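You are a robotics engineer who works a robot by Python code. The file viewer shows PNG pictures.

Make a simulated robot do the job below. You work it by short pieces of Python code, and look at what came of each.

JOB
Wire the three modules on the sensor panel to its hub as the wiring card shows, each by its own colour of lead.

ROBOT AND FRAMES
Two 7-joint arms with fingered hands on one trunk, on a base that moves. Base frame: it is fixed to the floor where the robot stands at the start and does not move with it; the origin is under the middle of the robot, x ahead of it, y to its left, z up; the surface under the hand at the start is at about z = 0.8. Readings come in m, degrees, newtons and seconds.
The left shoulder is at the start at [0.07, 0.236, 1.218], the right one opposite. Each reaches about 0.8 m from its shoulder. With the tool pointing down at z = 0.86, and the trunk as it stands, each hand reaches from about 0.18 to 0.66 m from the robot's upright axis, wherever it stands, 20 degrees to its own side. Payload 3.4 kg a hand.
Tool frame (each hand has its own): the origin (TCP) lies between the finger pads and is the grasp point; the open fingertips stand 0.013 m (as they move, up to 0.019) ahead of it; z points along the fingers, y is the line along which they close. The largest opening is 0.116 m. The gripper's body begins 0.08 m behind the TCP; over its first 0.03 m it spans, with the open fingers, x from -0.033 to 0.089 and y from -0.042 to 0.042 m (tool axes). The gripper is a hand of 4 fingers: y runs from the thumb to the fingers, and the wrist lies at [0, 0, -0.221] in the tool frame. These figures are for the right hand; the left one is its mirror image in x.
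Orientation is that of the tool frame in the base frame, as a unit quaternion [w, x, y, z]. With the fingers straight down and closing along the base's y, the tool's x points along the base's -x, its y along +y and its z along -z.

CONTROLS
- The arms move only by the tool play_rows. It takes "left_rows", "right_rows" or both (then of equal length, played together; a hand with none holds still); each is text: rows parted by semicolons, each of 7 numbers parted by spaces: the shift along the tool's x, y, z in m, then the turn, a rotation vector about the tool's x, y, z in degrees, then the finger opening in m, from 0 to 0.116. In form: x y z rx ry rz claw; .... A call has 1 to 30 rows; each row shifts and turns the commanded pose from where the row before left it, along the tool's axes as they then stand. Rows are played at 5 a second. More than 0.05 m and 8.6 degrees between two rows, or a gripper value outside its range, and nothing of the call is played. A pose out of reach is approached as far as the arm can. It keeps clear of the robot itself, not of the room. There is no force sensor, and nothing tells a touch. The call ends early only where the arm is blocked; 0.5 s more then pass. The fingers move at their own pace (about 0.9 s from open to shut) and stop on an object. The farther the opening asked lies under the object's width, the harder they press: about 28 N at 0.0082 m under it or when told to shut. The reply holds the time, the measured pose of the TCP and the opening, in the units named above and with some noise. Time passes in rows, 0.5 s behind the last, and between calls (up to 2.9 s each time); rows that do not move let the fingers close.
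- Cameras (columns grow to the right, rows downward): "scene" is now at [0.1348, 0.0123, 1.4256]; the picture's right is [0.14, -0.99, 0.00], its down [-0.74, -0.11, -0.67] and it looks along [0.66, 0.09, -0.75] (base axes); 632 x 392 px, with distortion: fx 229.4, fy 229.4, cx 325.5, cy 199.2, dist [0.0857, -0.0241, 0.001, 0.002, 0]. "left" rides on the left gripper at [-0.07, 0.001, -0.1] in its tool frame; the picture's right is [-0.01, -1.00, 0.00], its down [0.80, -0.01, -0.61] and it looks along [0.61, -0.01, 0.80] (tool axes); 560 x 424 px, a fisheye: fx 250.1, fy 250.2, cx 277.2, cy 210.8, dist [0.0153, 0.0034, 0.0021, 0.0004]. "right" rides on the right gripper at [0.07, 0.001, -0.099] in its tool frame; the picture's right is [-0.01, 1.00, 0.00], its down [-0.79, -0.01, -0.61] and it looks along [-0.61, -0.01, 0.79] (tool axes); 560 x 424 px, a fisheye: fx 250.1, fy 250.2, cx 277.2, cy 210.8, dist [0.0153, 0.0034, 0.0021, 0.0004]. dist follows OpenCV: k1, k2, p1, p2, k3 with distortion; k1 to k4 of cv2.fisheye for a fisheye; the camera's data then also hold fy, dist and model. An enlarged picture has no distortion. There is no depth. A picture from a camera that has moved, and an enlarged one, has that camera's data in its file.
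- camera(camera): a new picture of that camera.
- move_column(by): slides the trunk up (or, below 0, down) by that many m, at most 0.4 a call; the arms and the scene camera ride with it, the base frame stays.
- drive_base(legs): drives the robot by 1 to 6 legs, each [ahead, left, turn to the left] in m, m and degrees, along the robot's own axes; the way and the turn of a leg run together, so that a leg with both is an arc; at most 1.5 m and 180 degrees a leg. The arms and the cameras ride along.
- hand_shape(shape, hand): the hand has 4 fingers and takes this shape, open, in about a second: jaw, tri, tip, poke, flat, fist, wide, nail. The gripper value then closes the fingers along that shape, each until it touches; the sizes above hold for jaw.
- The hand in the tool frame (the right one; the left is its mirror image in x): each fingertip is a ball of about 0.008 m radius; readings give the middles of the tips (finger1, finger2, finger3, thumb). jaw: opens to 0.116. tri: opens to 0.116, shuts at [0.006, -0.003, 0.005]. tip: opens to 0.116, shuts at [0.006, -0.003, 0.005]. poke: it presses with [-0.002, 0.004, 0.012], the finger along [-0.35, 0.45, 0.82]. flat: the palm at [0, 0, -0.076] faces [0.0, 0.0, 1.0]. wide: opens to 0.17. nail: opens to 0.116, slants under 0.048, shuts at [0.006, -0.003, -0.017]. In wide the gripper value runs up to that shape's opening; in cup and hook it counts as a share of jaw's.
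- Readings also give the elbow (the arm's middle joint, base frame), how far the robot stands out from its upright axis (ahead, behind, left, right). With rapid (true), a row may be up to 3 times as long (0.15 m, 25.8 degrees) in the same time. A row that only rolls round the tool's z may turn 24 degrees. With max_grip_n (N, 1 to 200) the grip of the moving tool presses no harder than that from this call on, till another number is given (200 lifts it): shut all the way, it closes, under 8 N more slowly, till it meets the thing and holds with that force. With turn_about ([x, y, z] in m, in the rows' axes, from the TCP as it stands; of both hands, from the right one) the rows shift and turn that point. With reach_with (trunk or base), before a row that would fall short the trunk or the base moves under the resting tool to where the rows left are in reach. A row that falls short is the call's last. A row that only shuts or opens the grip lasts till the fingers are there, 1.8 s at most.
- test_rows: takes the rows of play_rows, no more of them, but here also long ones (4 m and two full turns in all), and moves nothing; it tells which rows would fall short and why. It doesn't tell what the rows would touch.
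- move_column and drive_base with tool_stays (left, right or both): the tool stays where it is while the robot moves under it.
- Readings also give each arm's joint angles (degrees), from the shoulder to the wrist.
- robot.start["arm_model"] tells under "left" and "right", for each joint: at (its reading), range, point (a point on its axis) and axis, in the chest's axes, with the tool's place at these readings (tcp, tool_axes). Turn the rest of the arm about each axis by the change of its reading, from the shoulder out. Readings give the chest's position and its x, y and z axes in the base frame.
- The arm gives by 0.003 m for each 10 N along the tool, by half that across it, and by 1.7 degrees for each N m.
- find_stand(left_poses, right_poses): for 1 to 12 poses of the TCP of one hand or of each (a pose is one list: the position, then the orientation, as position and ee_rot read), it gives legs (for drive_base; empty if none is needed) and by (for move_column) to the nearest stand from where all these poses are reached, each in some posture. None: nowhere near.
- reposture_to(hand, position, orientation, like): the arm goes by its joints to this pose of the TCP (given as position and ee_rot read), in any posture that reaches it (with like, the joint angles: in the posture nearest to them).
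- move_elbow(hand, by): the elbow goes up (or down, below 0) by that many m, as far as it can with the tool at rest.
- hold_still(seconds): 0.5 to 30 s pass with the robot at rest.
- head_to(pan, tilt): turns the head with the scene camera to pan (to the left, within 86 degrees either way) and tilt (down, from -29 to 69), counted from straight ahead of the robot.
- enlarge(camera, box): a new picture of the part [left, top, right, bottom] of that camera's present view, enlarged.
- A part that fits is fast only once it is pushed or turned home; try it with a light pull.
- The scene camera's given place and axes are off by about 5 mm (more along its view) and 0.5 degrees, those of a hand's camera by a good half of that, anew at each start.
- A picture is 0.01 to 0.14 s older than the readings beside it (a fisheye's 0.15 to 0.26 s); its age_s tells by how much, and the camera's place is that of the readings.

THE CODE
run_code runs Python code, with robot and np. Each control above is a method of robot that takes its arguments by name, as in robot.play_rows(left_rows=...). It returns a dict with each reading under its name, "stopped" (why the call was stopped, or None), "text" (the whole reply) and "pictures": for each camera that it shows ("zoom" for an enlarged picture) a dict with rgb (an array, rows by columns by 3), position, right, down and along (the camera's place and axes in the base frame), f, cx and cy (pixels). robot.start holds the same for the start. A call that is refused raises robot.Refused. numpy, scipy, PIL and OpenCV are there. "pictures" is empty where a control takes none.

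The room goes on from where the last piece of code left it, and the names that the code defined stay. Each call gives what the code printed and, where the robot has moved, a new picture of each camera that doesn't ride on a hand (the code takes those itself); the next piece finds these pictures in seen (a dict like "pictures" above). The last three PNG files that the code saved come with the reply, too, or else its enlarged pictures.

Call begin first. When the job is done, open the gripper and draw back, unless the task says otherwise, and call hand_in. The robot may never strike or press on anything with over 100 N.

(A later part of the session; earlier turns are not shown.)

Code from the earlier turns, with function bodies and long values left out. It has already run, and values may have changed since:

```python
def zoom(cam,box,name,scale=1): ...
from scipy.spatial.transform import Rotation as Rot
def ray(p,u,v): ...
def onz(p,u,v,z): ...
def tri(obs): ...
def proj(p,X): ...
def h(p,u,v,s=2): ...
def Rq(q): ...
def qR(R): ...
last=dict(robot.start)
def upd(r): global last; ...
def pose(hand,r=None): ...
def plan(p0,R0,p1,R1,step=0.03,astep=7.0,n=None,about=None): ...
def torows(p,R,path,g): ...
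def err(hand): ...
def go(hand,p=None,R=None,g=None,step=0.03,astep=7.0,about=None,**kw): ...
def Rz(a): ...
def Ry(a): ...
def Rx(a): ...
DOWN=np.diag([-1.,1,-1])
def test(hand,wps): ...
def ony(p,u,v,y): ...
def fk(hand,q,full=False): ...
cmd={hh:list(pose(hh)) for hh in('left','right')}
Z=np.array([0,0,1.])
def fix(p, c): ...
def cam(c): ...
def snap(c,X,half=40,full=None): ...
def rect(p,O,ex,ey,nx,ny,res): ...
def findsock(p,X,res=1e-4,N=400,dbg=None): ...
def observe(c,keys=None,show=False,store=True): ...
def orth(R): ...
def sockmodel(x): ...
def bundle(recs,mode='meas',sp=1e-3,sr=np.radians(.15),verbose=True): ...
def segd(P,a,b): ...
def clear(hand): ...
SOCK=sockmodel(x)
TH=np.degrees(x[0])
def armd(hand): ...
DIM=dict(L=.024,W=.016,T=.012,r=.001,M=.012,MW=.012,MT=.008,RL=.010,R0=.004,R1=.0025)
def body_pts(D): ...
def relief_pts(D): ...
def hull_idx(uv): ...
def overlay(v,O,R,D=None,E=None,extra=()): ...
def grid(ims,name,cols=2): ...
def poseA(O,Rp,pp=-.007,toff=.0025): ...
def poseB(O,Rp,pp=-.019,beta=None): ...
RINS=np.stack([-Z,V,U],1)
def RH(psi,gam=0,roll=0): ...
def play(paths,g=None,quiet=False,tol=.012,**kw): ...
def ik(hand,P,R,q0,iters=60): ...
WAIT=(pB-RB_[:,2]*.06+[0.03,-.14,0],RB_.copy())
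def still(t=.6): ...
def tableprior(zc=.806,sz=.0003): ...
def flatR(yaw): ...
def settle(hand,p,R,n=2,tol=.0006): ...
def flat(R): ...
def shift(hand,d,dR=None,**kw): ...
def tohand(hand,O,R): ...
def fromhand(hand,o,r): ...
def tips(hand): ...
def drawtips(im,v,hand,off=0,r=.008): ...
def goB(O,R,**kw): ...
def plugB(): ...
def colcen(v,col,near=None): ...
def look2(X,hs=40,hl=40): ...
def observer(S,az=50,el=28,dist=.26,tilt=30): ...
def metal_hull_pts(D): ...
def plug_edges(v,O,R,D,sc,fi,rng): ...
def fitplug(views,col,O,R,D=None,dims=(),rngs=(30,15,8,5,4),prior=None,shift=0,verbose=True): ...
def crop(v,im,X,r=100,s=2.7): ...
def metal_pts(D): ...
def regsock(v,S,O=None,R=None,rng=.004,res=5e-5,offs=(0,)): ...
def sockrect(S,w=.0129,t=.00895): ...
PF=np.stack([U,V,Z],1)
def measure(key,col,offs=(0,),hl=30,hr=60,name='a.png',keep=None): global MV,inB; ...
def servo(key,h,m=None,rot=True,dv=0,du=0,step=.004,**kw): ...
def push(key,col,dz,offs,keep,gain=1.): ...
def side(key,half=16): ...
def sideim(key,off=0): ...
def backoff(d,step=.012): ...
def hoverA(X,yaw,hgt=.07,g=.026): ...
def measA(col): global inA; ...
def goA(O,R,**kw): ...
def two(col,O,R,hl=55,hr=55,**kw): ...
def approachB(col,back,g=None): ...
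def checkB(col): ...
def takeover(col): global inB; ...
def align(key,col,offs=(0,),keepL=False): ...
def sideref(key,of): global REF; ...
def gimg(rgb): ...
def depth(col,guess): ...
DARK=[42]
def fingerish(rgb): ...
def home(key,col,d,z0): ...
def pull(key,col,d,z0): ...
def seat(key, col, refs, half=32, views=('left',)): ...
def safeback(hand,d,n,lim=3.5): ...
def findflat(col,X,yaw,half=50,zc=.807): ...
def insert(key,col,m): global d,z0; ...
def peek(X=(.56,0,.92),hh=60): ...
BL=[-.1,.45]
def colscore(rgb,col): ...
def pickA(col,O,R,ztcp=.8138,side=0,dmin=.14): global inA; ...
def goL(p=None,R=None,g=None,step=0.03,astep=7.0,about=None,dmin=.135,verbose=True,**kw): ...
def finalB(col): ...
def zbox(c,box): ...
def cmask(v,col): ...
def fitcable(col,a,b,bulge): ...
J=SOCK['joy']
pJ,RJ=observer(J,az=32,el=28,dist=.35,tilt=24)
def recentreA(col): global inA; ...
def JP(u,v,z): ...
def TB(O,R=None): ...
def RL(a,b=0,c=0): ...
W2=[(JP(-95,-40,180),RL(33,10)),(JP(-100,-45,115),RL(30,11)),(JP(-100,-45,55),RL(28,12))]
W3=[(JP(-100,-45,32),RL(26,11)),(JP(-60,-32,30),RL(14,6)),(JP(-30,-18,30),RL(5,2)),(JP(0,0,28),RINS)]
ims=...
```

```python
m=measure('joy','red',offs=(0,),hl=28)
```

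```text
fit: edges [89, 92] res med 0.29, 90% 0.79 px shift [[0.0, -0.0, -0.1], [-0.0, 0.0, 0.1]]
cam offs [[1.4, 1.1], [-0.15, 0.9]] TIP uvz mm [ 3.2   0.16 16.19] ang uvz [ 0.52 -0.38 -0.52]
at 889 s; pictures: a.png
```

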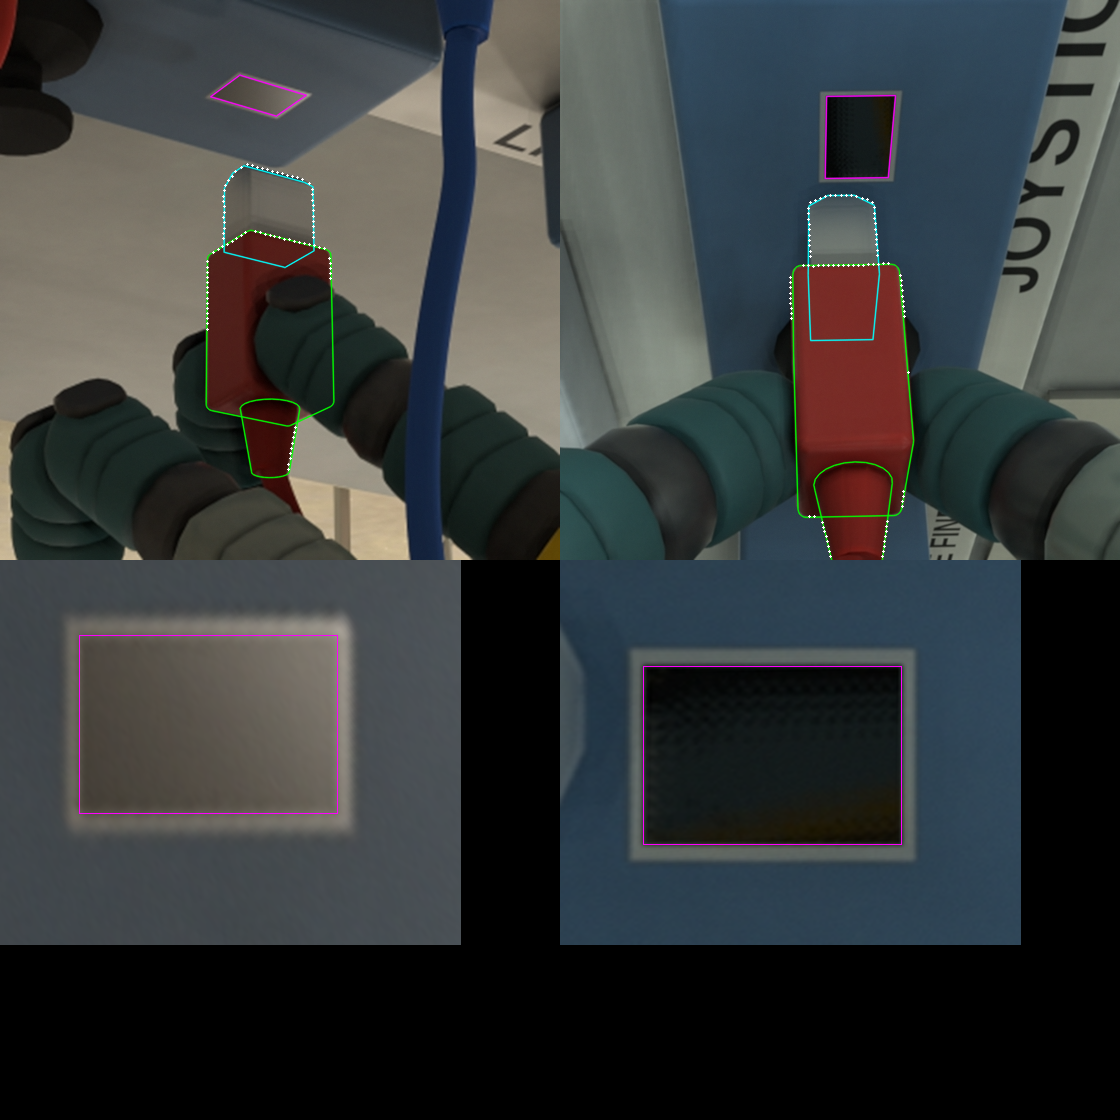

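```python
m=align('joy','red',offs=(0,))
print((np.array(last['right_fingertips'])@pose('right')[1].T+pose('right')[0]-J)@PF*1000)
```

```text
right at [ 0.5064 -0.0605  0.8917] err mm [ 3.3 -1.4  0.7] deg [ 0.26 -0.06 -0.14] open 0.0093
fit: edges [83, 109] res med 0.39, 90% 0.82 px shift [[-0.0, 0.0, -0.1], [0.0, -0.0, 0.1]]
cam offs [[1.45, 1.1], [-0.2, 0.2]] TIP uvz mm [ 0.35 -0.15  4.87] ang uvz [ 0.01  0.1  -0.91]
right at [ 0.5067 -0.0599  0.8883] err mm [ 4.  -0.9 -0.4] deg [ 0.26 -0.06 -0.14] open 0.0093
fit: edges [84, 107] res med 0.33, 90% 0.77 px shift [[-0.0, 0.0, -0.0], [0.0, -0.0, 0.0]]
cam offs [[1.45, 1.05], [-0.2, -0.65]] TIP uvz mm [0.32 0.37 2.33] ang uvz [ 0.03  0.18 -0.63]
right at [ 0.5066 -0.0604  0.8876] err mm [ 4.2 -1.  -0.2] deg [ 0.26 -0.06 -0.14] open 0.0093
fit: edges [78, 99] res med 0.32, 90% 0.79 px shift [[0.0, 0.0, -0.1], [-0.0, -0.0, 0.1]]
cam offs [[1.45, 1.1], [-0.2, -0.3]] TIP uvz mm [ 0.39 -0.19  0.95] ang uvz [-0.1   0.14 -1.18]
[[-10.4602  -0.5504  32.3741]
 [ -3.4975  30.8448  52.8758]
 [  5.6746  31.6613  52.3701]
 [ 12.1024  -1.5313  33.1355]]
at 894 s; pictures: scene, a.png
```

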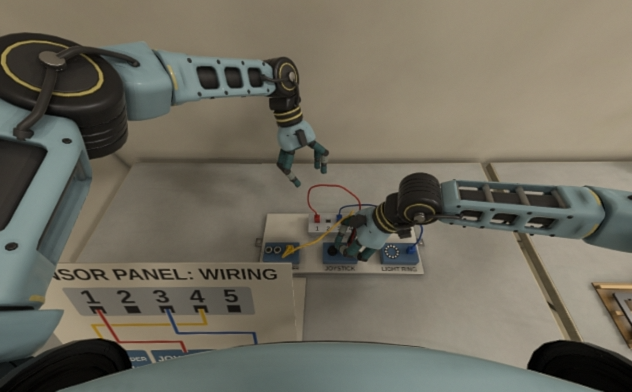

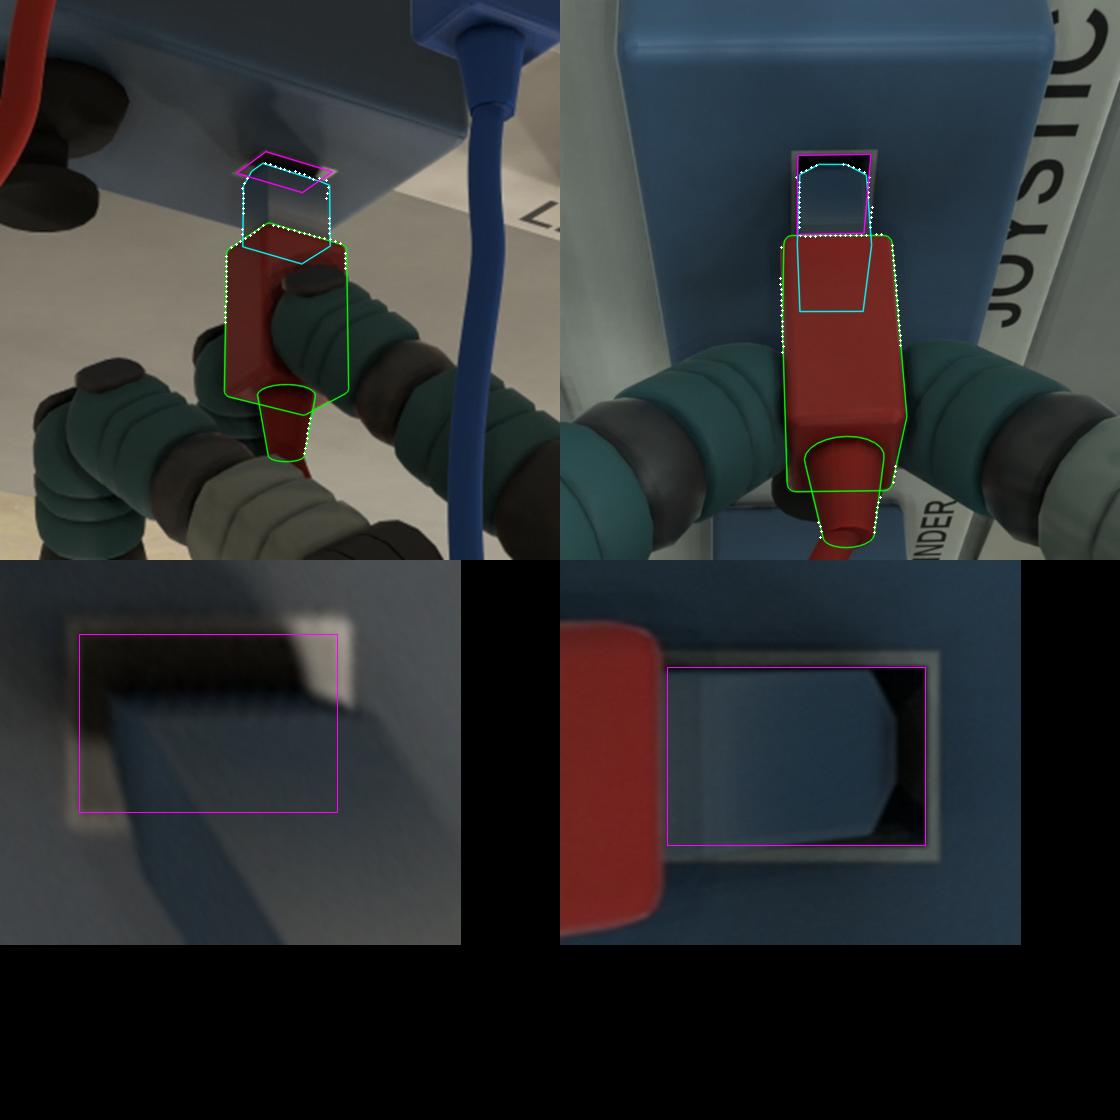

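```python
insert('joy','red',m)
```

```text
right at [ 0.5057 -0.0606  0.8836] err mm [ 3.3 -1.3  0.2] deg [ 0.26 -0.06 -0.14] open 0.0096
depth 2.43 uv [-0.05  0.05] ang [ 0.  -0.1  0.2] n 55 imshift 1 0 cmdz 0.8834
right at [ 0.5051 -0.0608  0.8817] err mm [ 2.7 -1.5  2.8] deg [ 0.17 -0.17 -0.09] open 0.0103
depth 5.11 uv [ 0.1 -0.2] ang [0.4 0.1 0.2] n 52 imshift 1 -1 cmdz 0.8789
depth 7.66 uv [-0.19  0.29] ang [-1.  -0.5  0. ] n 52 imshift 3 -1 cmdz 0.8759
   tips [0.0187, 0.0119, 0.0042] [0.018, -0.0116, 0.0032]
depth 8.44 uv [-0.11  0.19] ang [-0.6 -0.3  0.1] n 52 imshift 3 -2 cmdz 0.8729
   tips [0.0187, 0.0119, 0.0042] [0.018, -0.0116, 0.0032]
depth 11.49 uv [ 0.   -0.05] ang [ 0.1 -0.   0.2] n 51 imshift 3 -2 cmdz 0.8699
   tips [0.0187, 0.0119, 0.0042] [0.018, -0.0116, 0.0032]
depth 12.70 uv [-0.05  0.12] ang [-0.4 -0.3  0.2] n 51 imshift 4 -3 cmdz 0.8674
   tips [0.0187, 0.0119, 0.0042] [0.018, -0.0116, 0.0032]
right at [ 0.5064 -0.0598  0.8747] err mm [ 4.  -0.5 -2.2] deg [ 0.33  0.02 -0.13] open 0.0101
depth 12.00 uv [-0.17  0.25] ang [-0.6 -0.4  0. ] n 44 imshift -4 0 cmdz 0.8769
at 906 s; pictures: scene, a.png
```

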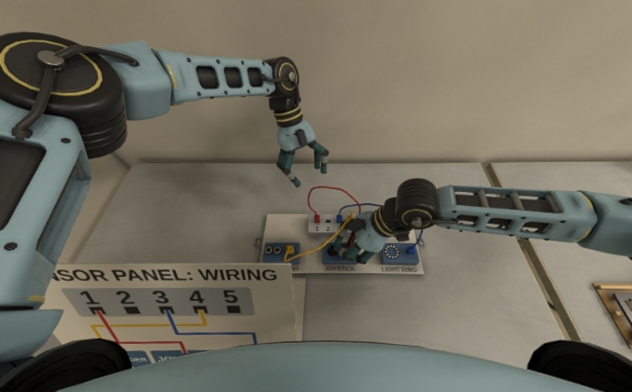

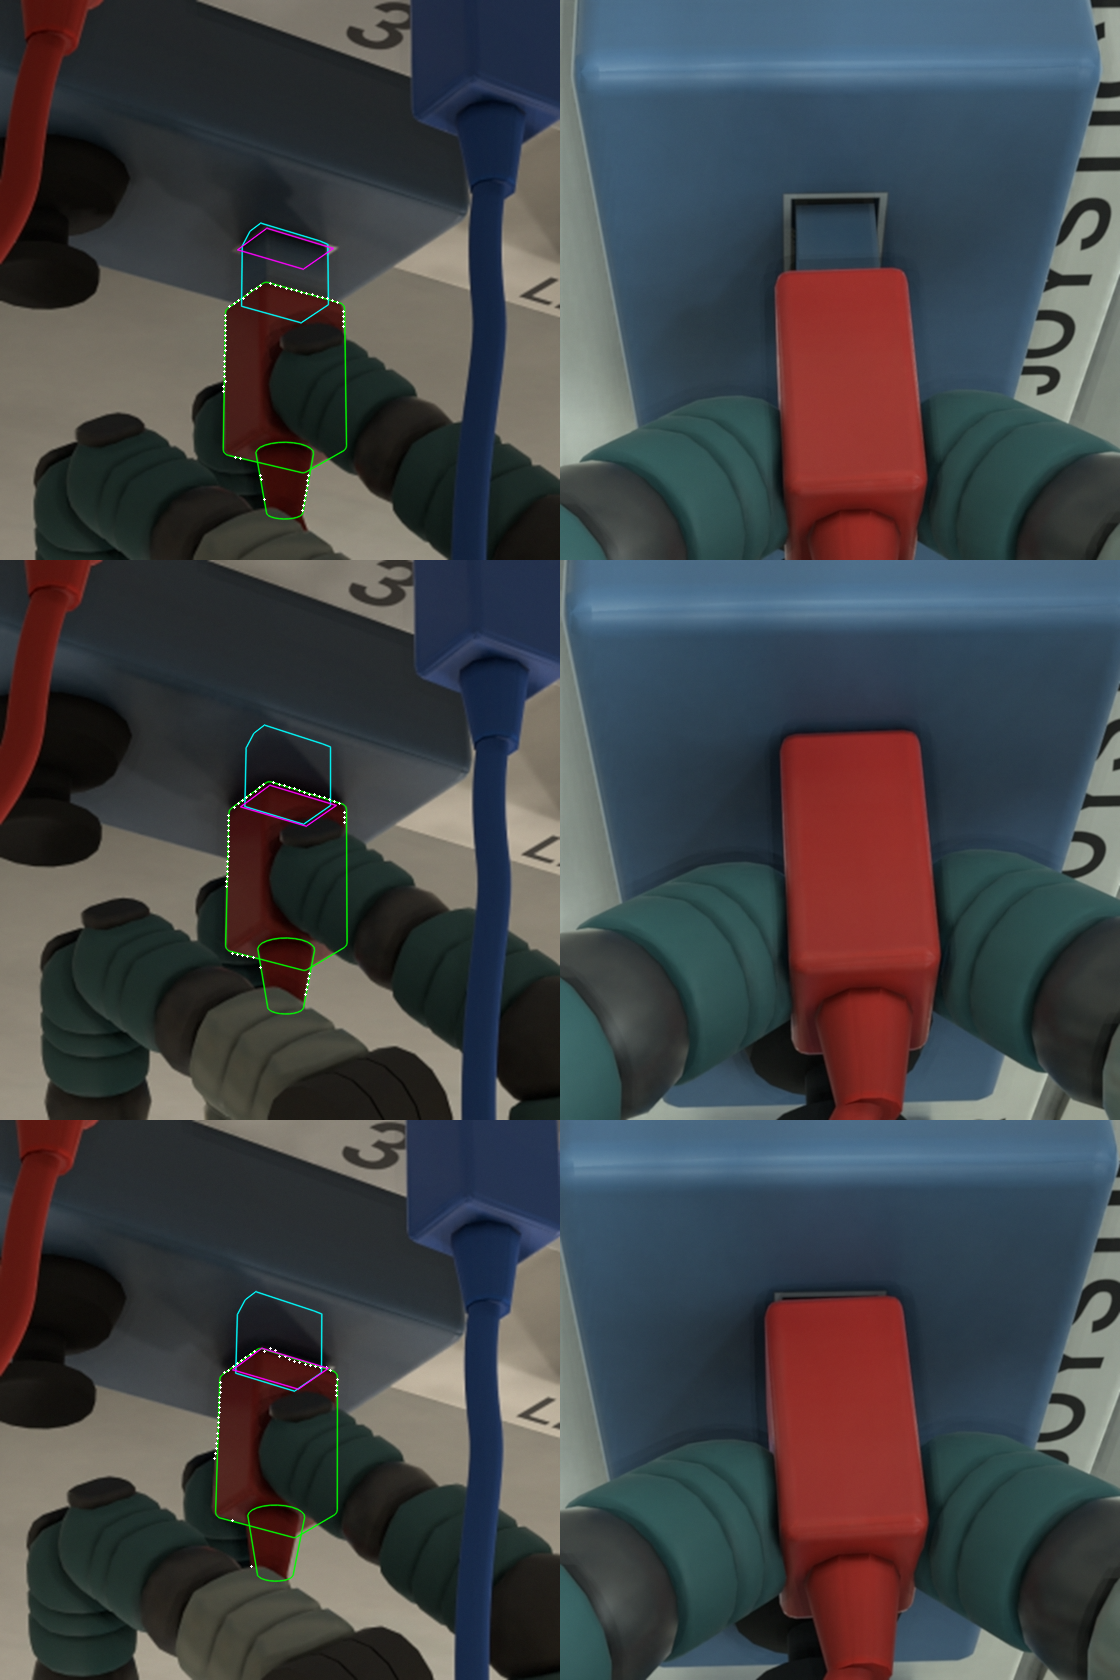

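```python
shift('right',Z*(.8677-cmd['right'][0][2]),step=.0015);still(.5);shift('right',Z*.0048,step=.0015);go('right',g=.036);still(.5)
safeback('right',-cmd['right'][1][:,2]*.045,5,lim=4);still(.5)
DARK[0]=0;d,im,_=depth('red',.0125);DARK[0]=42
grid([snap('left',JP(0,0,80),100)['rgb'],cam('right')['rgb'],peek(np.array([.52,-.05,.93]),70),im],'a.png')
```

```text
right at [ 0.506  -0.0602  0.8719] err mm [ 3.6 -0.9  4.2] deg [ 0.12 -0.27 -0.02] open 0.01
right at [ 0.5062 -0.0603  0.8724] err mm [ 3.8 -1.  -0.1] deg [ 0.08 -0.05 -0.22] open 0.01
right at [ 0.5061 -0.0597  0.8718] err mm [ 3.7 -0.4 -0.7] deg [ 0.18  0.01 -0.12] open 0.035
moved, lag [-1.6 -0.5  2.2]
depth 12.86 uv [-0.19  0.13] ang [-0.4 -0.3  0.3] n 92 imshift 1 0 cmdz 0.9115
at 916 s; pictures: scene, a.png
```

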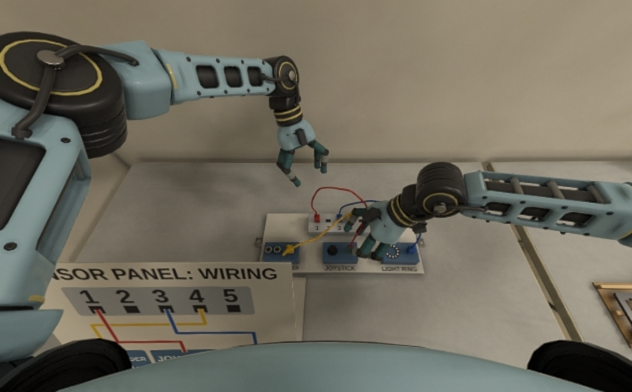

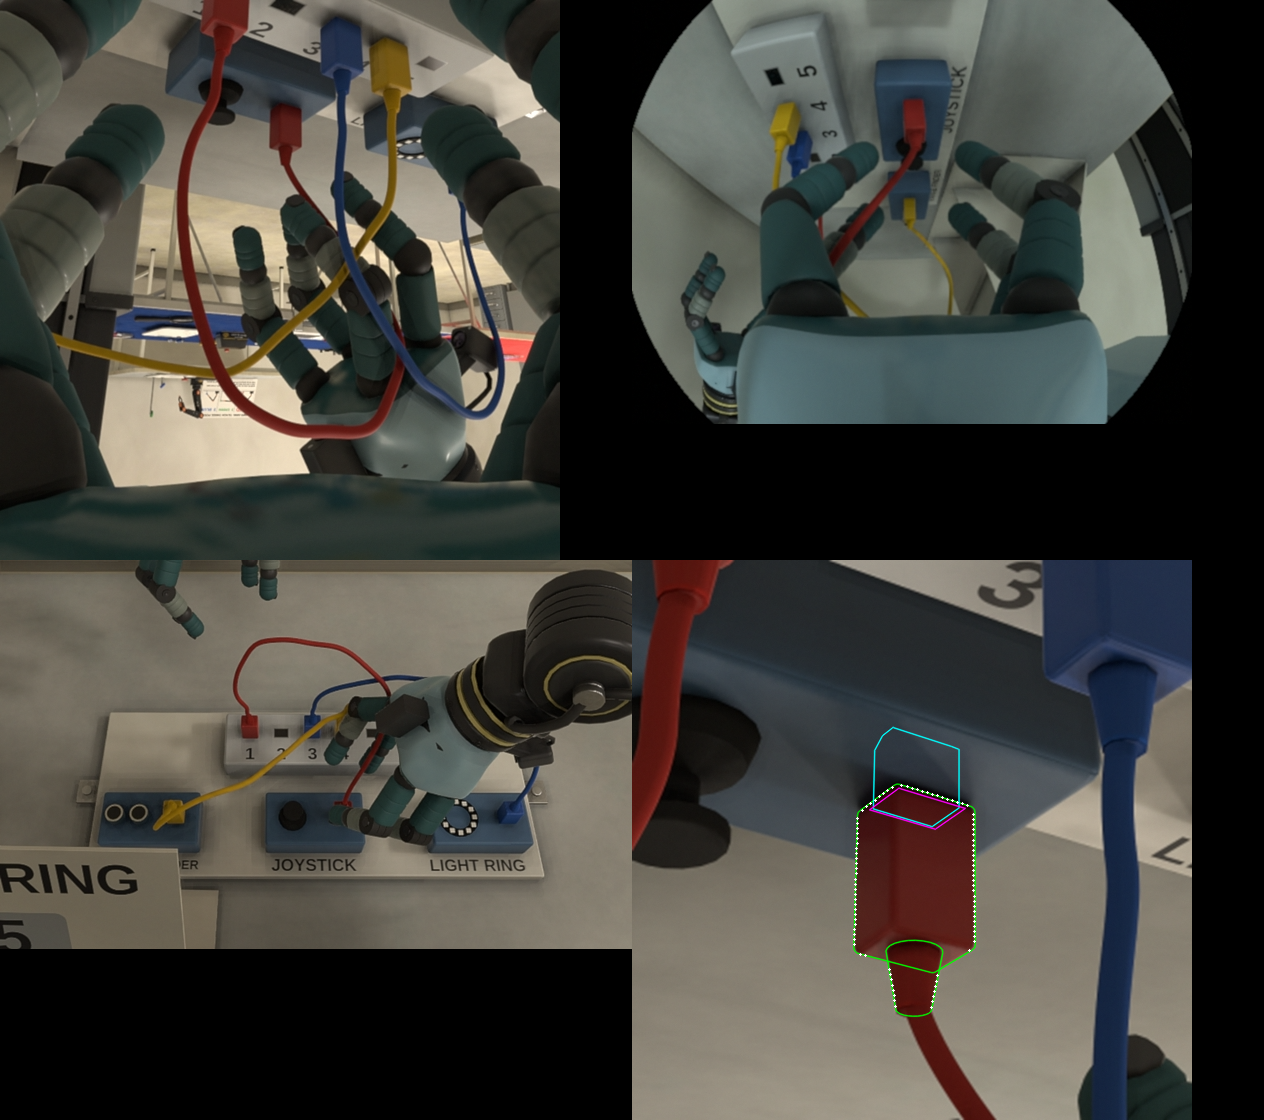

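```python
W4=[(JP(-30,-22,42),RL(8,3)),(JP(-62,-28,48),RL(17,7)),(JP(-98,-38,58),RL(27,11))]
print(test('right',[TB(*w) for w in W4]).split('\n')[0]);ims=[]
for w in W4[:2]:
    goB(*w,step=.006,astep=2);still(.5);ims+=[snap('left',JP(0,0,80),100)['rgb'],cam('right')['rgb']]
    e=err('right')[0]
    if np.linalg.norm(e)>7: print('lag',e);break
grid(ims,'a.png')
```

```text
every row is in reach
right at [ 0.4836 -0.0821  0.9123] err mm [ 3.5 -0.9 -1.2] deg [ 0.21 -0.43  0.17] open 0.035
right at [ 0.4532 -0.0865  0.9169] err mm [3.1 0.3 0.8] deg [-0.04 -0.48 -0.18] open 0.035
at 921 s; pictures: scene, a.png
```

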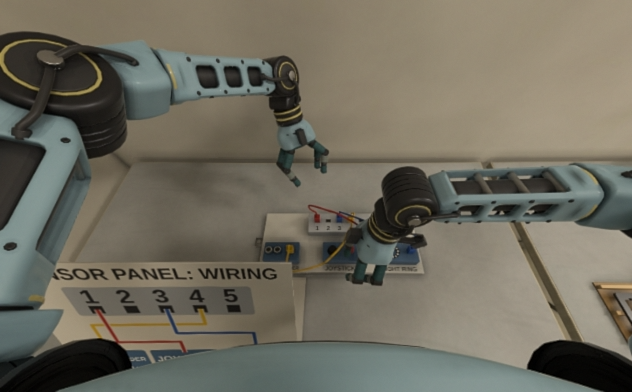

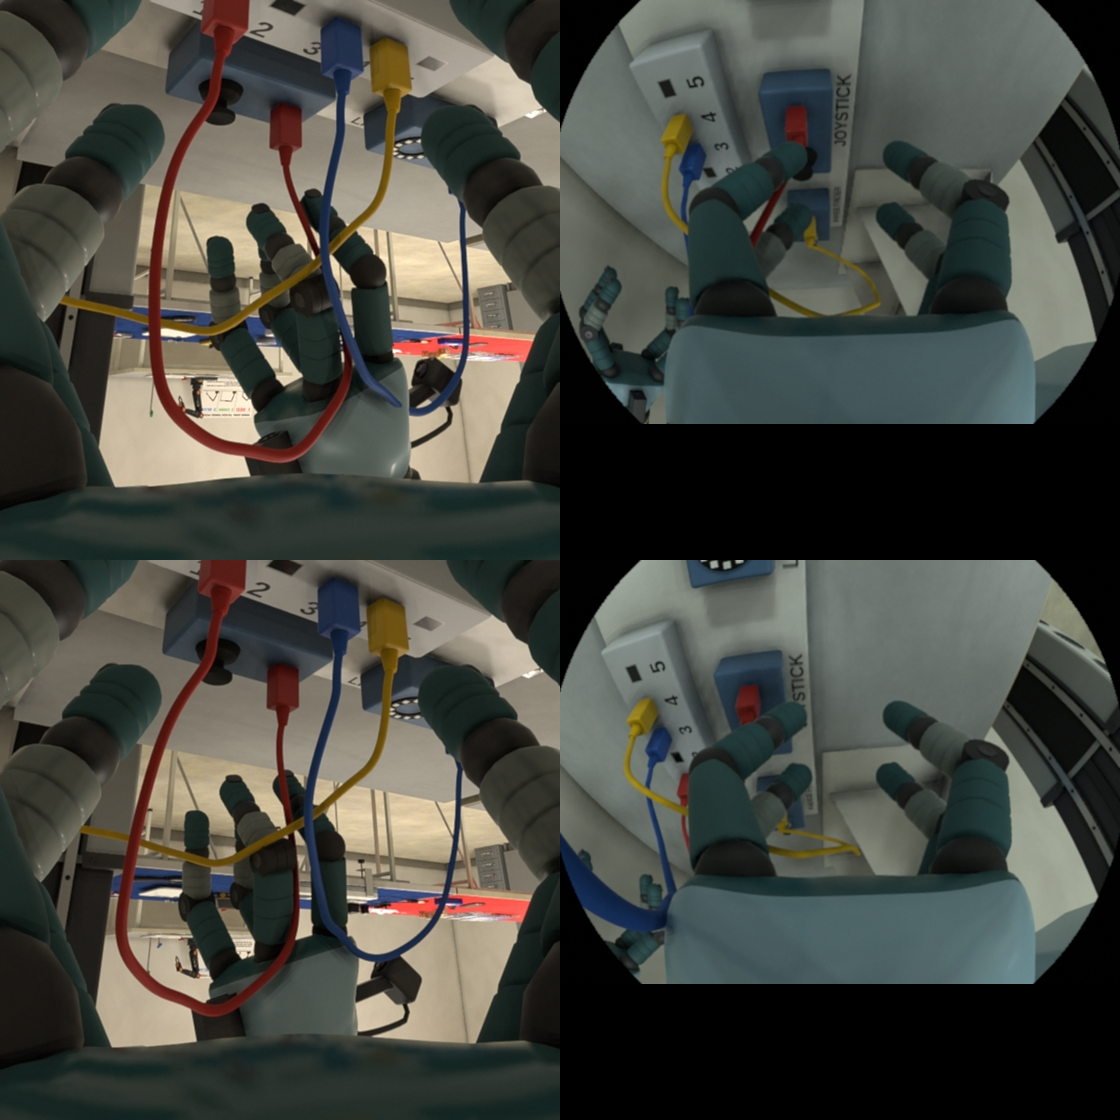

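```python
goB(*W4[2],step=.006,astep=2);still(.8)
grid([snap('left',JP(0,0,80),100)['rgb'],cam('right')['rgb'],peek(np.array([.50,-.05,.93]),75)],'a.png')
```

```text
right at [ 0.4181 -0.097   0.9209] err mm [ 2.   0.1 -0.6] deg [ 0.32 -0.34 -0.07] open 0.035
at 923 s; pictures: scene, a.png
```

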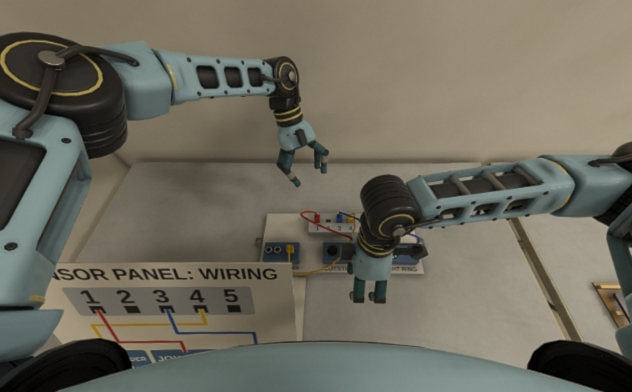

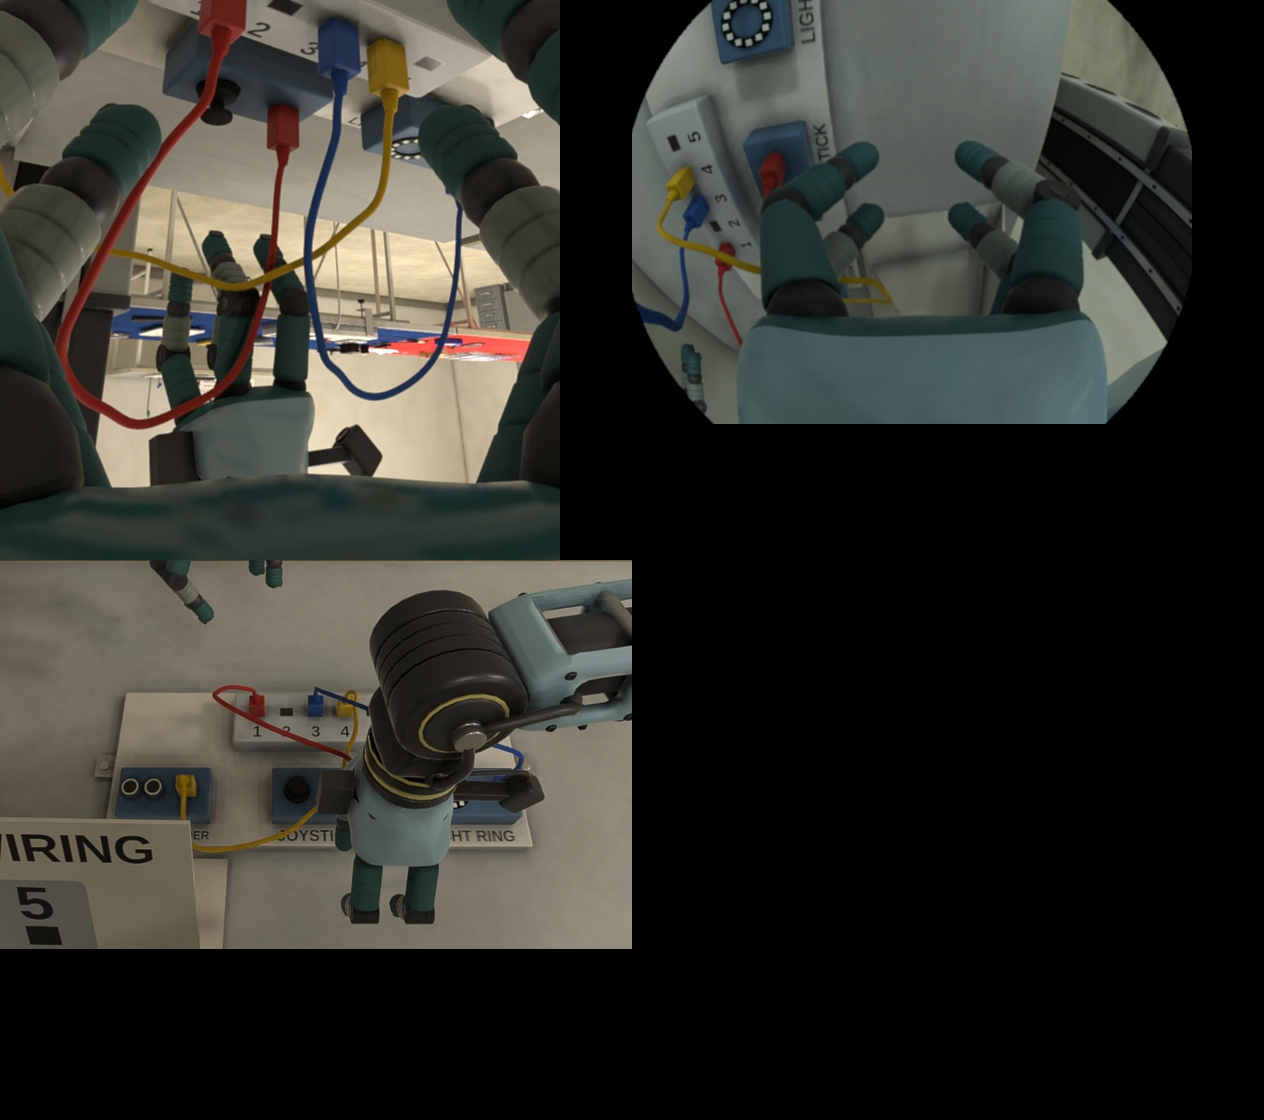

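```python
W5=[(JP(-100,-45,115),RL(30,11)),(JP(-95,-40,180),RL(33,10)),(JP(-85,-40,215),RL(33,10)),(JP(60,-90,225),RL(15,0))]
print(test('right',[TB(*w) for w in W5]).split('\n')[0]);ims=[]
for w in W5[:2]:
    goB(*w,step=.01,astep=3);still(.5);ims+=[cam('left')['rgb'],cam('right')['rgb']]
grid(ims,'a.png')
```

```text
every row is in reach
right at [ 0.4181 -0.1045  0.9748] err mm [ 3.5 -1.2 -2.2] deg [ 0.49 -0.42  0.03] open 0.035
right at [ 0.4194 -0.0976  1.0409] err mm [ 1.2 -0.8  0.3] deg [ 0.3  -0.34  0.34] open 0.035
at 928 s; pictures: scene, a.png
```

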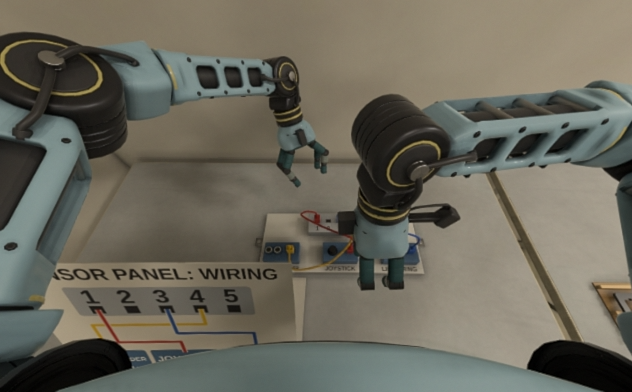

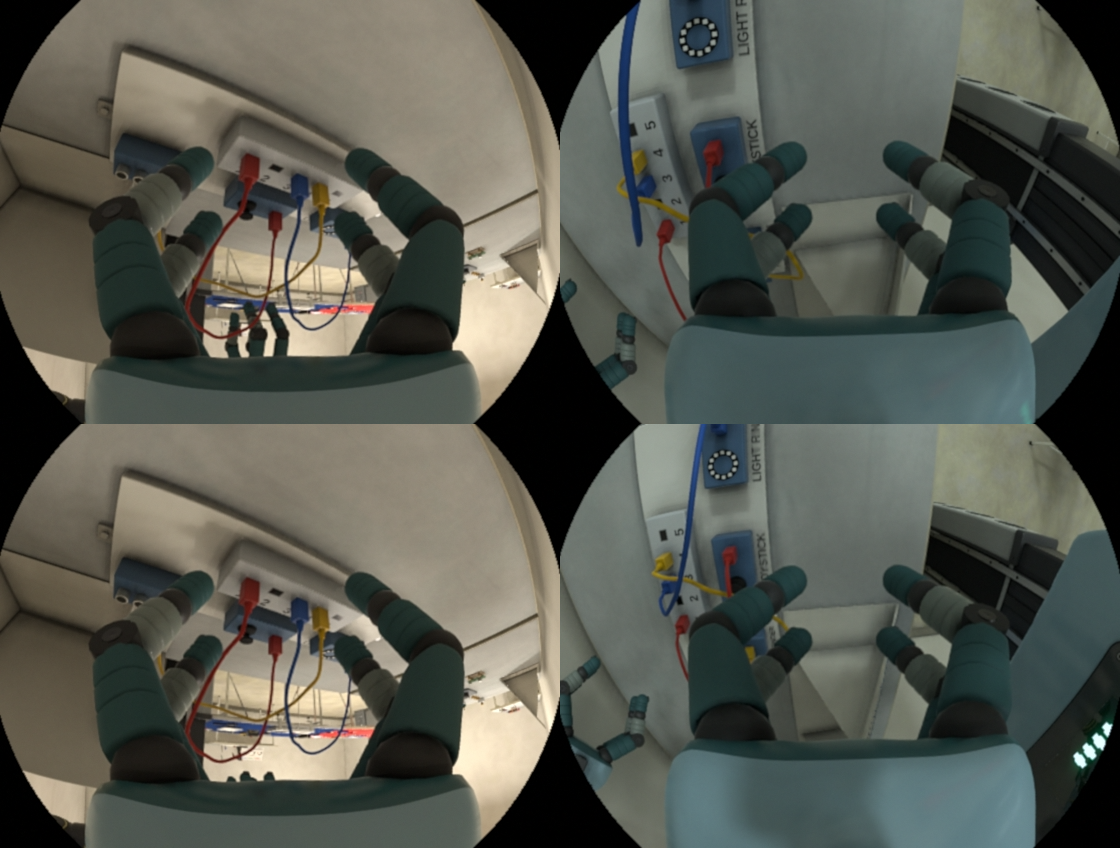

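```python
for w in W5[2:]: goB(*w,step=.015,astep=4)
go('right',*WAIT,g=.06,step=.02)
p_,R_=observer(SOCK['3'],az=25,el=20,dist=.27,tilt=30);print(p_,test('left',[(p_,R_)]).split('\n')[0])
goL(np.array([.70,.045,.93]),R_,step=.015,dmin=.15);goL(p_,R_,step=.012,dmin=.14);still(.8);clear('left')
BL[:]=[-.1,.45]
ims=[seat('1','red',(-1,)),seat('3','blue',(1,)),seat('4','yellow',(-1,)),cam('left')['rgb']]
grid(ims,'a.png')
```

```text
right at [ 0.4298 -0.0961  1.0753] err mm [ 1.7 -0.6 -0.3] deg [ 0.47 -0.32  0.41] open 0.035
right at [ 0.5788 -0.1381  1.0916] err mm [ 2.7 -4.1 -2.5] deg [ 0.29 -0.21  0.12] open 0.035
right at [ 0.6807 -0.1777  1.0909] err mm [ 0.2 -1.4  0.3] deg [ 0.32 -0.27  0.07] open 0.0602
[0.7096 0.0366 0.8835] left hand would fall short: row 1 (row 1: the arm is stretched; short by 0.025 m and 3.0 degrees; no clear posture reaches the last pose from here; it does with the base 0.1 m ahead and 0.0 to the left; it does with the tool turned by [-22.0, -14.0, 15.0] degrees about the base axes; with reach_with the robot looks for a place from which the rows are in reach)
Traceback (most recent call last):
  File "code143", line 4, in <module>
    goL(np.array([.70,.045,.93]),R_,step=.015,dmin=.15);goL(p_,R_,step=.012,dmin=.14);still(.8);clear('left')
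    ~~~^^^^^^^^^^^^^^^^^^^^^^^^^^^^^^^^^^^^^^^^^^^^^^^^
  File "code88", line 5, in goL
    if not t.startswith('every row'): raise RuntimeError(t)
                                      ^^^^^^^^^^^^^^^^^^^^^
RuntimeError: left hand would fall short: row 3 (row 3: the arm is stretched; short by 0.005 m and 1.0 degrees; the last pose is in reach with the trunk moved by -0.05 m; with reach_with the robot looks for a place from which the rows are in reach)
left fingertips at the last pose, as now bent (base frame): [[0.689, 0.085, 0.915], [0.662, 0.067, 0.935], [0.703, 0.003, 0.935], [0.73, 0.021, 0.916]]
at 935 s; pictures: scene
```

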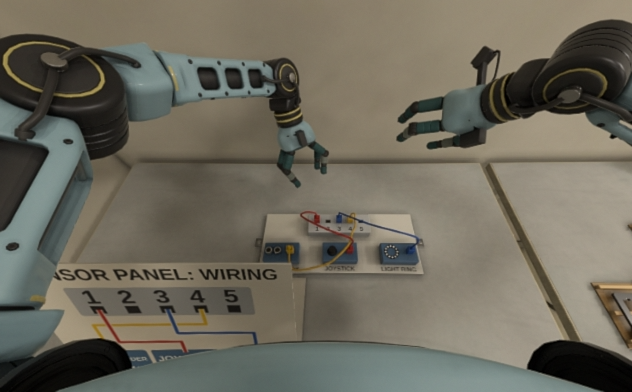

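```python
p_,R_=observer(SOCK['3'],az=28,el=30,dist=.25,tilt=22)
goL(p_+Z*.03,R_,step=.012,dmin=.15);goL(p_,R_,step=.012,dmin=.14);still(.8);clear('left')
BL[:]=[-.1,.45]
ims=[seat('1','red',(-1,)),seat('3','blue',(1,)),seat('4','yellow',(-1,)),cam('left')['rgb']]
grid(ims,'a.png')
```

```text
left at [0.6821 0.0267 0.9312] err mm [ 0.3  0.6 -0.1] deg [0.06 0.07 0.5 ] open 0.0597
  min card dist 0.164 [95.6, 2.8, -123.6, 49.7, -42.0, 78.4, -27.4]
left at [0.6802 0.0282 0.899 ] err mm [-1.6  2.1 -2.3] deg [0.01 0.17 0.39] open 0.0597
  min card dist 0.152 [91.5, 1.6, -124.1, 46.9, -43.2, 76.6, -28.8]
left card dist: upper 0.152 fore 0.186 hand 0.251 elbow [0.49  0.202 1.215] q [91.6, 1.6, -124.1, 47.0, -43.2, 76.5, -28.8]
fit: edges [72] res med 0.26, 90% 0.60 px 
1 depth 12.64 uv [ 0.02 -0.07] off [2.1998 0.5345 0.    ]
fit: edges [136] res med 0.58, 90% 0.92 px 
3 depth 12.64 uv [-0.28  0.24] off [2.2685 0.3921 0.    ]
fit: edges [141] res med 0.54, 90% 1.01 px 
4 depth 12.48 uv [-0.25 -0.19] off [2.0993 0.9249 0.    ]
at 939 s; pictures: scene, a.png
```

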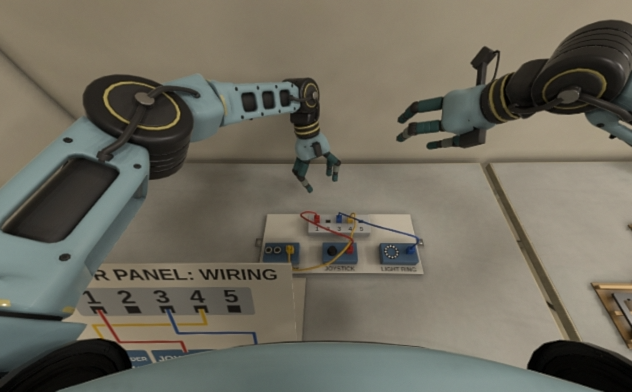

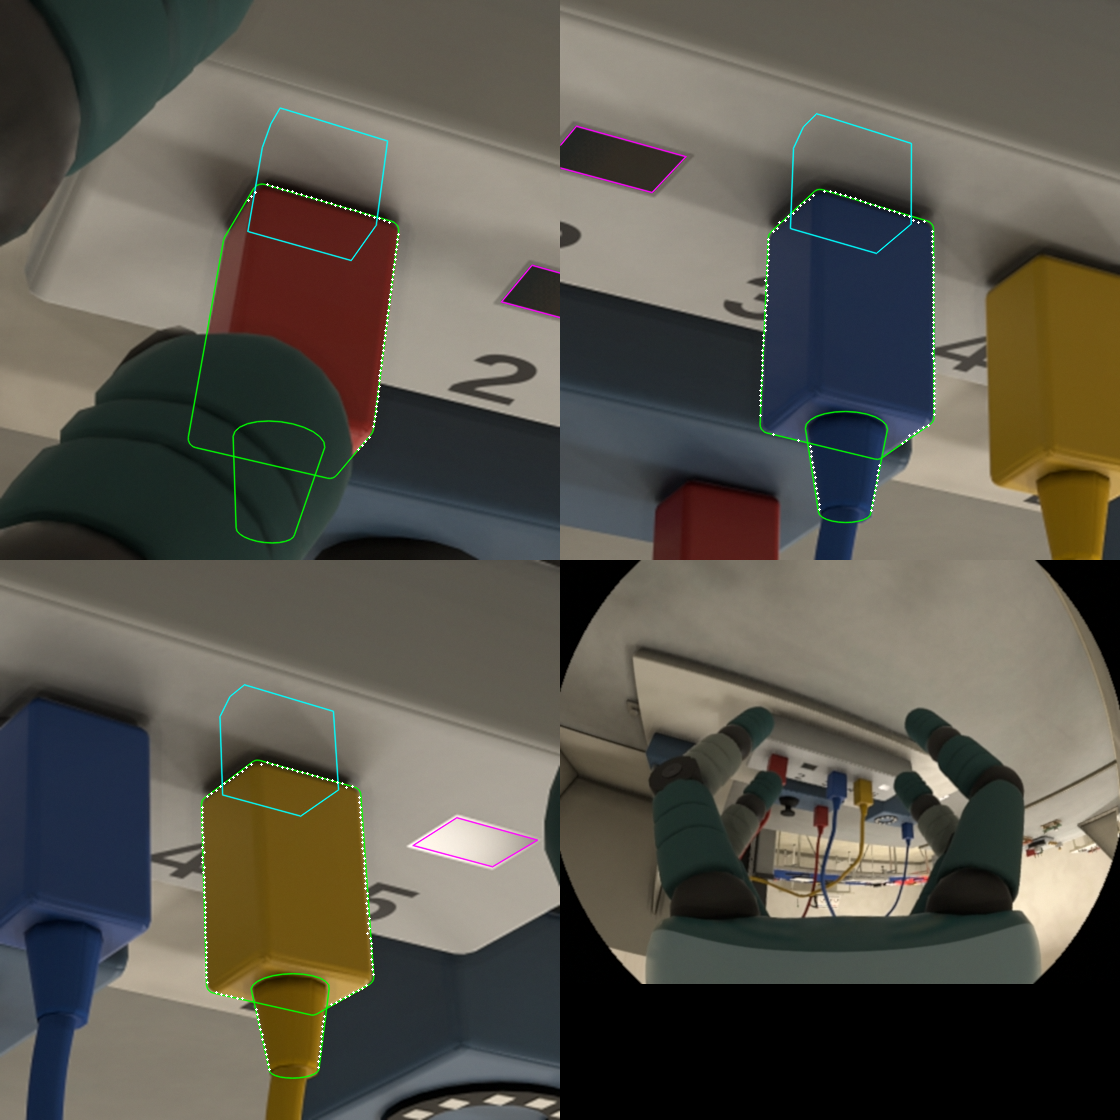

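```python
def seatm(key,col,off,half=26):
    S=SOCK[key];v=snap('left',S+Z*.01,half);v['position']=v['position']-off;DARK[0]=0
    pr=lambda O,R:np.r_[((O-S)@PF)[:2]/.0004,Rot.from_matrix(R@RINS.T).as_rotvec()/.008]
    O,R,_,_,Es=fitplug([v],col,S+Z*.0005,RINS.copy(),D=dict(DIM,nometal=1),prior=pr,rngs=(25,15,10,6,4));DARK[0]=42
    print(key,'depth %.2f'%((DIM['M']-(O-S)[2])*1000),'uv',((O-S)@PF*1000)[:2].round(2));return v['rgb']
BL[:]=[.17,.2];off=np.array([.0022,.0005,0])
ims=[seatm('ring','blue',off),seatm('joy','red',off)]
p_,R_=observer(SOCK['rf'],az=18,el=22,dist=.31,tilt=26);print(p_,test('left',[(p_,R_)]).split('\n')[0])
goL(np.array([.69,.09,.93]),R_,step=.015,dmin=.15);goL(p_,R_,step=.012,dmin=.14);still(.8);clear('left')
ims+=[seatm('rf','yellow',off*.5),cam('left')['rgb']]
grid(ims,'a.png')
```

```text
fit: edges [90] res med 0.57, 90% 0.93 px 
ring depth 13.29 uv [-0.83  0.18]
fit: edges [116] res med 0.33, 90% 0.72 px 
joy depth 13.40 uv [-0.83 -0.2 ]
[0.652  0.151  0.8997] every row is in reach
left at [0.687  0.0909 0.9304] err mm [-3.   0.9  0.4] deg [-0.24 -0.06  0.84] open 0.0597
  min card dist 0.152 [91.3, 4.3, -122.4, 37.9, -43.8, 89.8, -45.7]
left at [0.6481 0.1498 0.8976] err mm [-3.9 -1.2 -2.1] deg [-0.23 -0.2   0.72] open 0.0597
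  min card dist 0.157 [93.8, 19.9, -124.7, 59.2, -47.7, 80.9, -44.7]
left card dist: upper 0.158 fore 0.188 hand 0.231 elbow [0.47  0.287 1.225] q [93.8, 19.8, -124.7, 59.1, -47.7, 81.0, -44.7]
fit: edges [119] res med 0.27, 90% 0.71 px 
rf depth 14.09 uv [0.07 0.09]
at 944 s; pictures: scene, a.png
```

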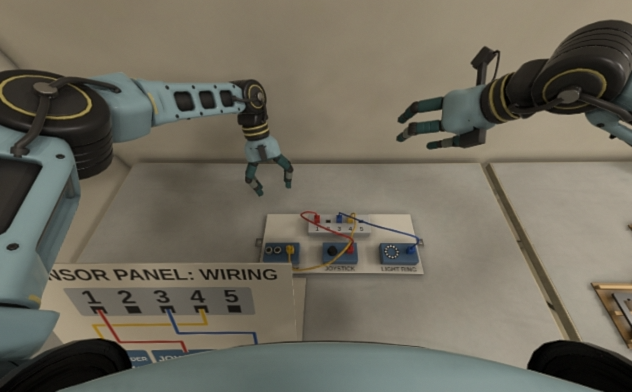

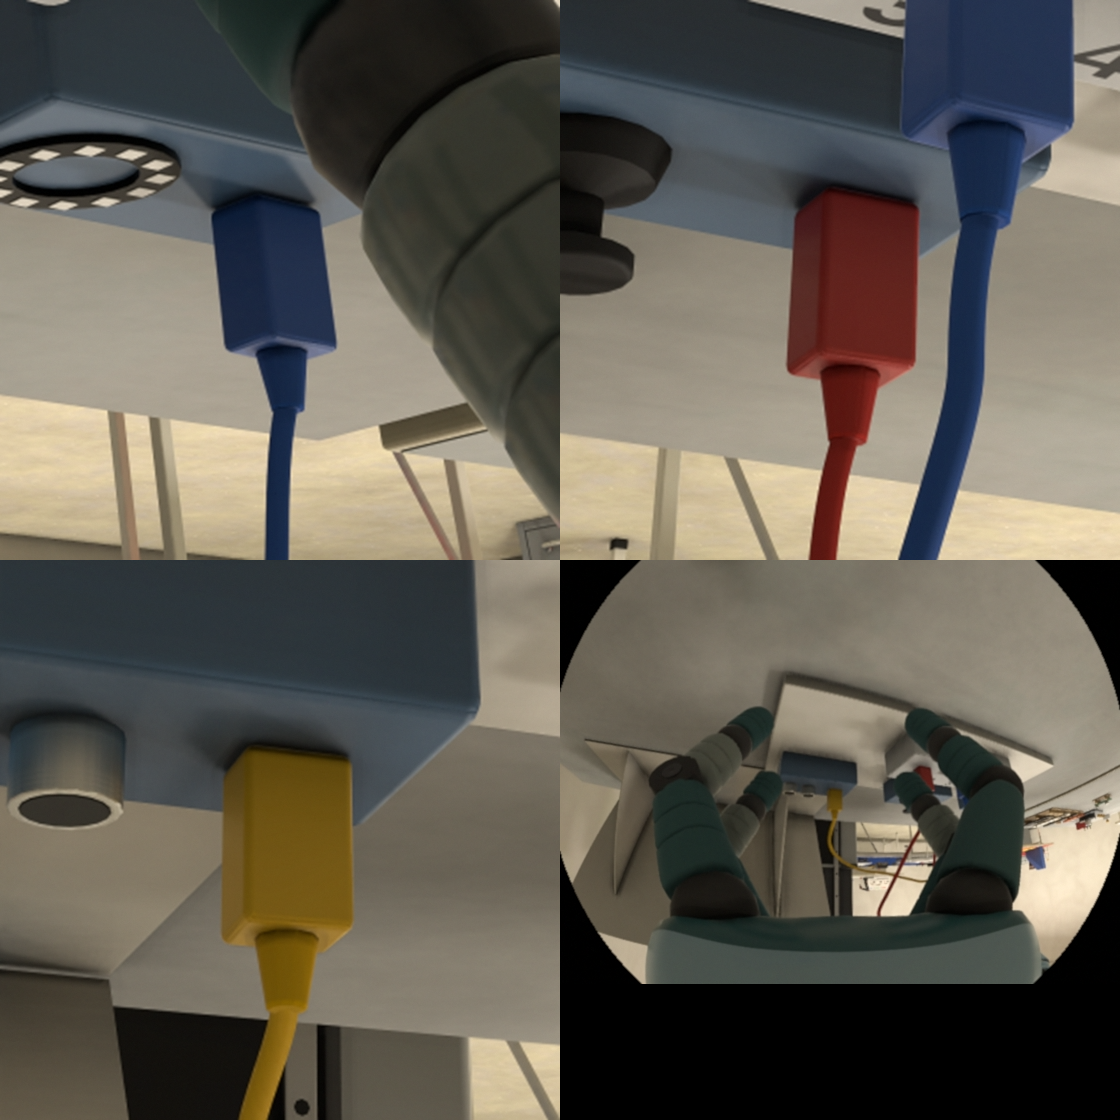

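```python
goL(np.array([.66,.17,1.02]),R_,step=.02,dmin=.15)
goL(np.array([.66,.24,1.10]),Rz(TH+18)@DOWN@Ry(-5),g=.09,step=.02,dmin=.15)
go('right',WAIT[0]+np.array([0,-.08,.03]),g=.09,step=.02);still(2);clear('left')
st=robot.start['pictures']['scene']['rgb']
grid([peek(SOCK['3']+np.array([-.04,0,.02]),75),zbox('scene',[20,250,310,392])['rgb'],st,cam('scene')['rgb']],'a.png')
```

```text
left at [0.6569 0.1711 1.0211] err mm [-3.1  1.1  1.1] deg [-0.23 -0.2   0.72] open 0.0597
  min card dist 0.178 [105.8, 24.4, -120.4, 61.6, -46.1, 94.1, -42.5]
left at [0.6563 0.2393 1.0967] err mm [-3.7 -0.7 -3.3] deg [-0.1   0.04  0.58] open 0.0896
  min card dist 0.206 [129.2, 43.7, -124.2, 94.7, -67.4, 81.0, -29.8]
right at [ 0.6813 -0.2598  1.1206] err mm [ 0.8 -3.5 -0. ] deg [ 0.46 -0.24 -0.02] open 0.0917
left card dist: upper 0.219 fore 0.275 hand 0.278 elbow [0.367 0.376 1.341] q [129.2, 43.6, -124.1, 94.5, -67.3, 81.1, -29.9]
at 953 s; pictures: scene, a.png
```

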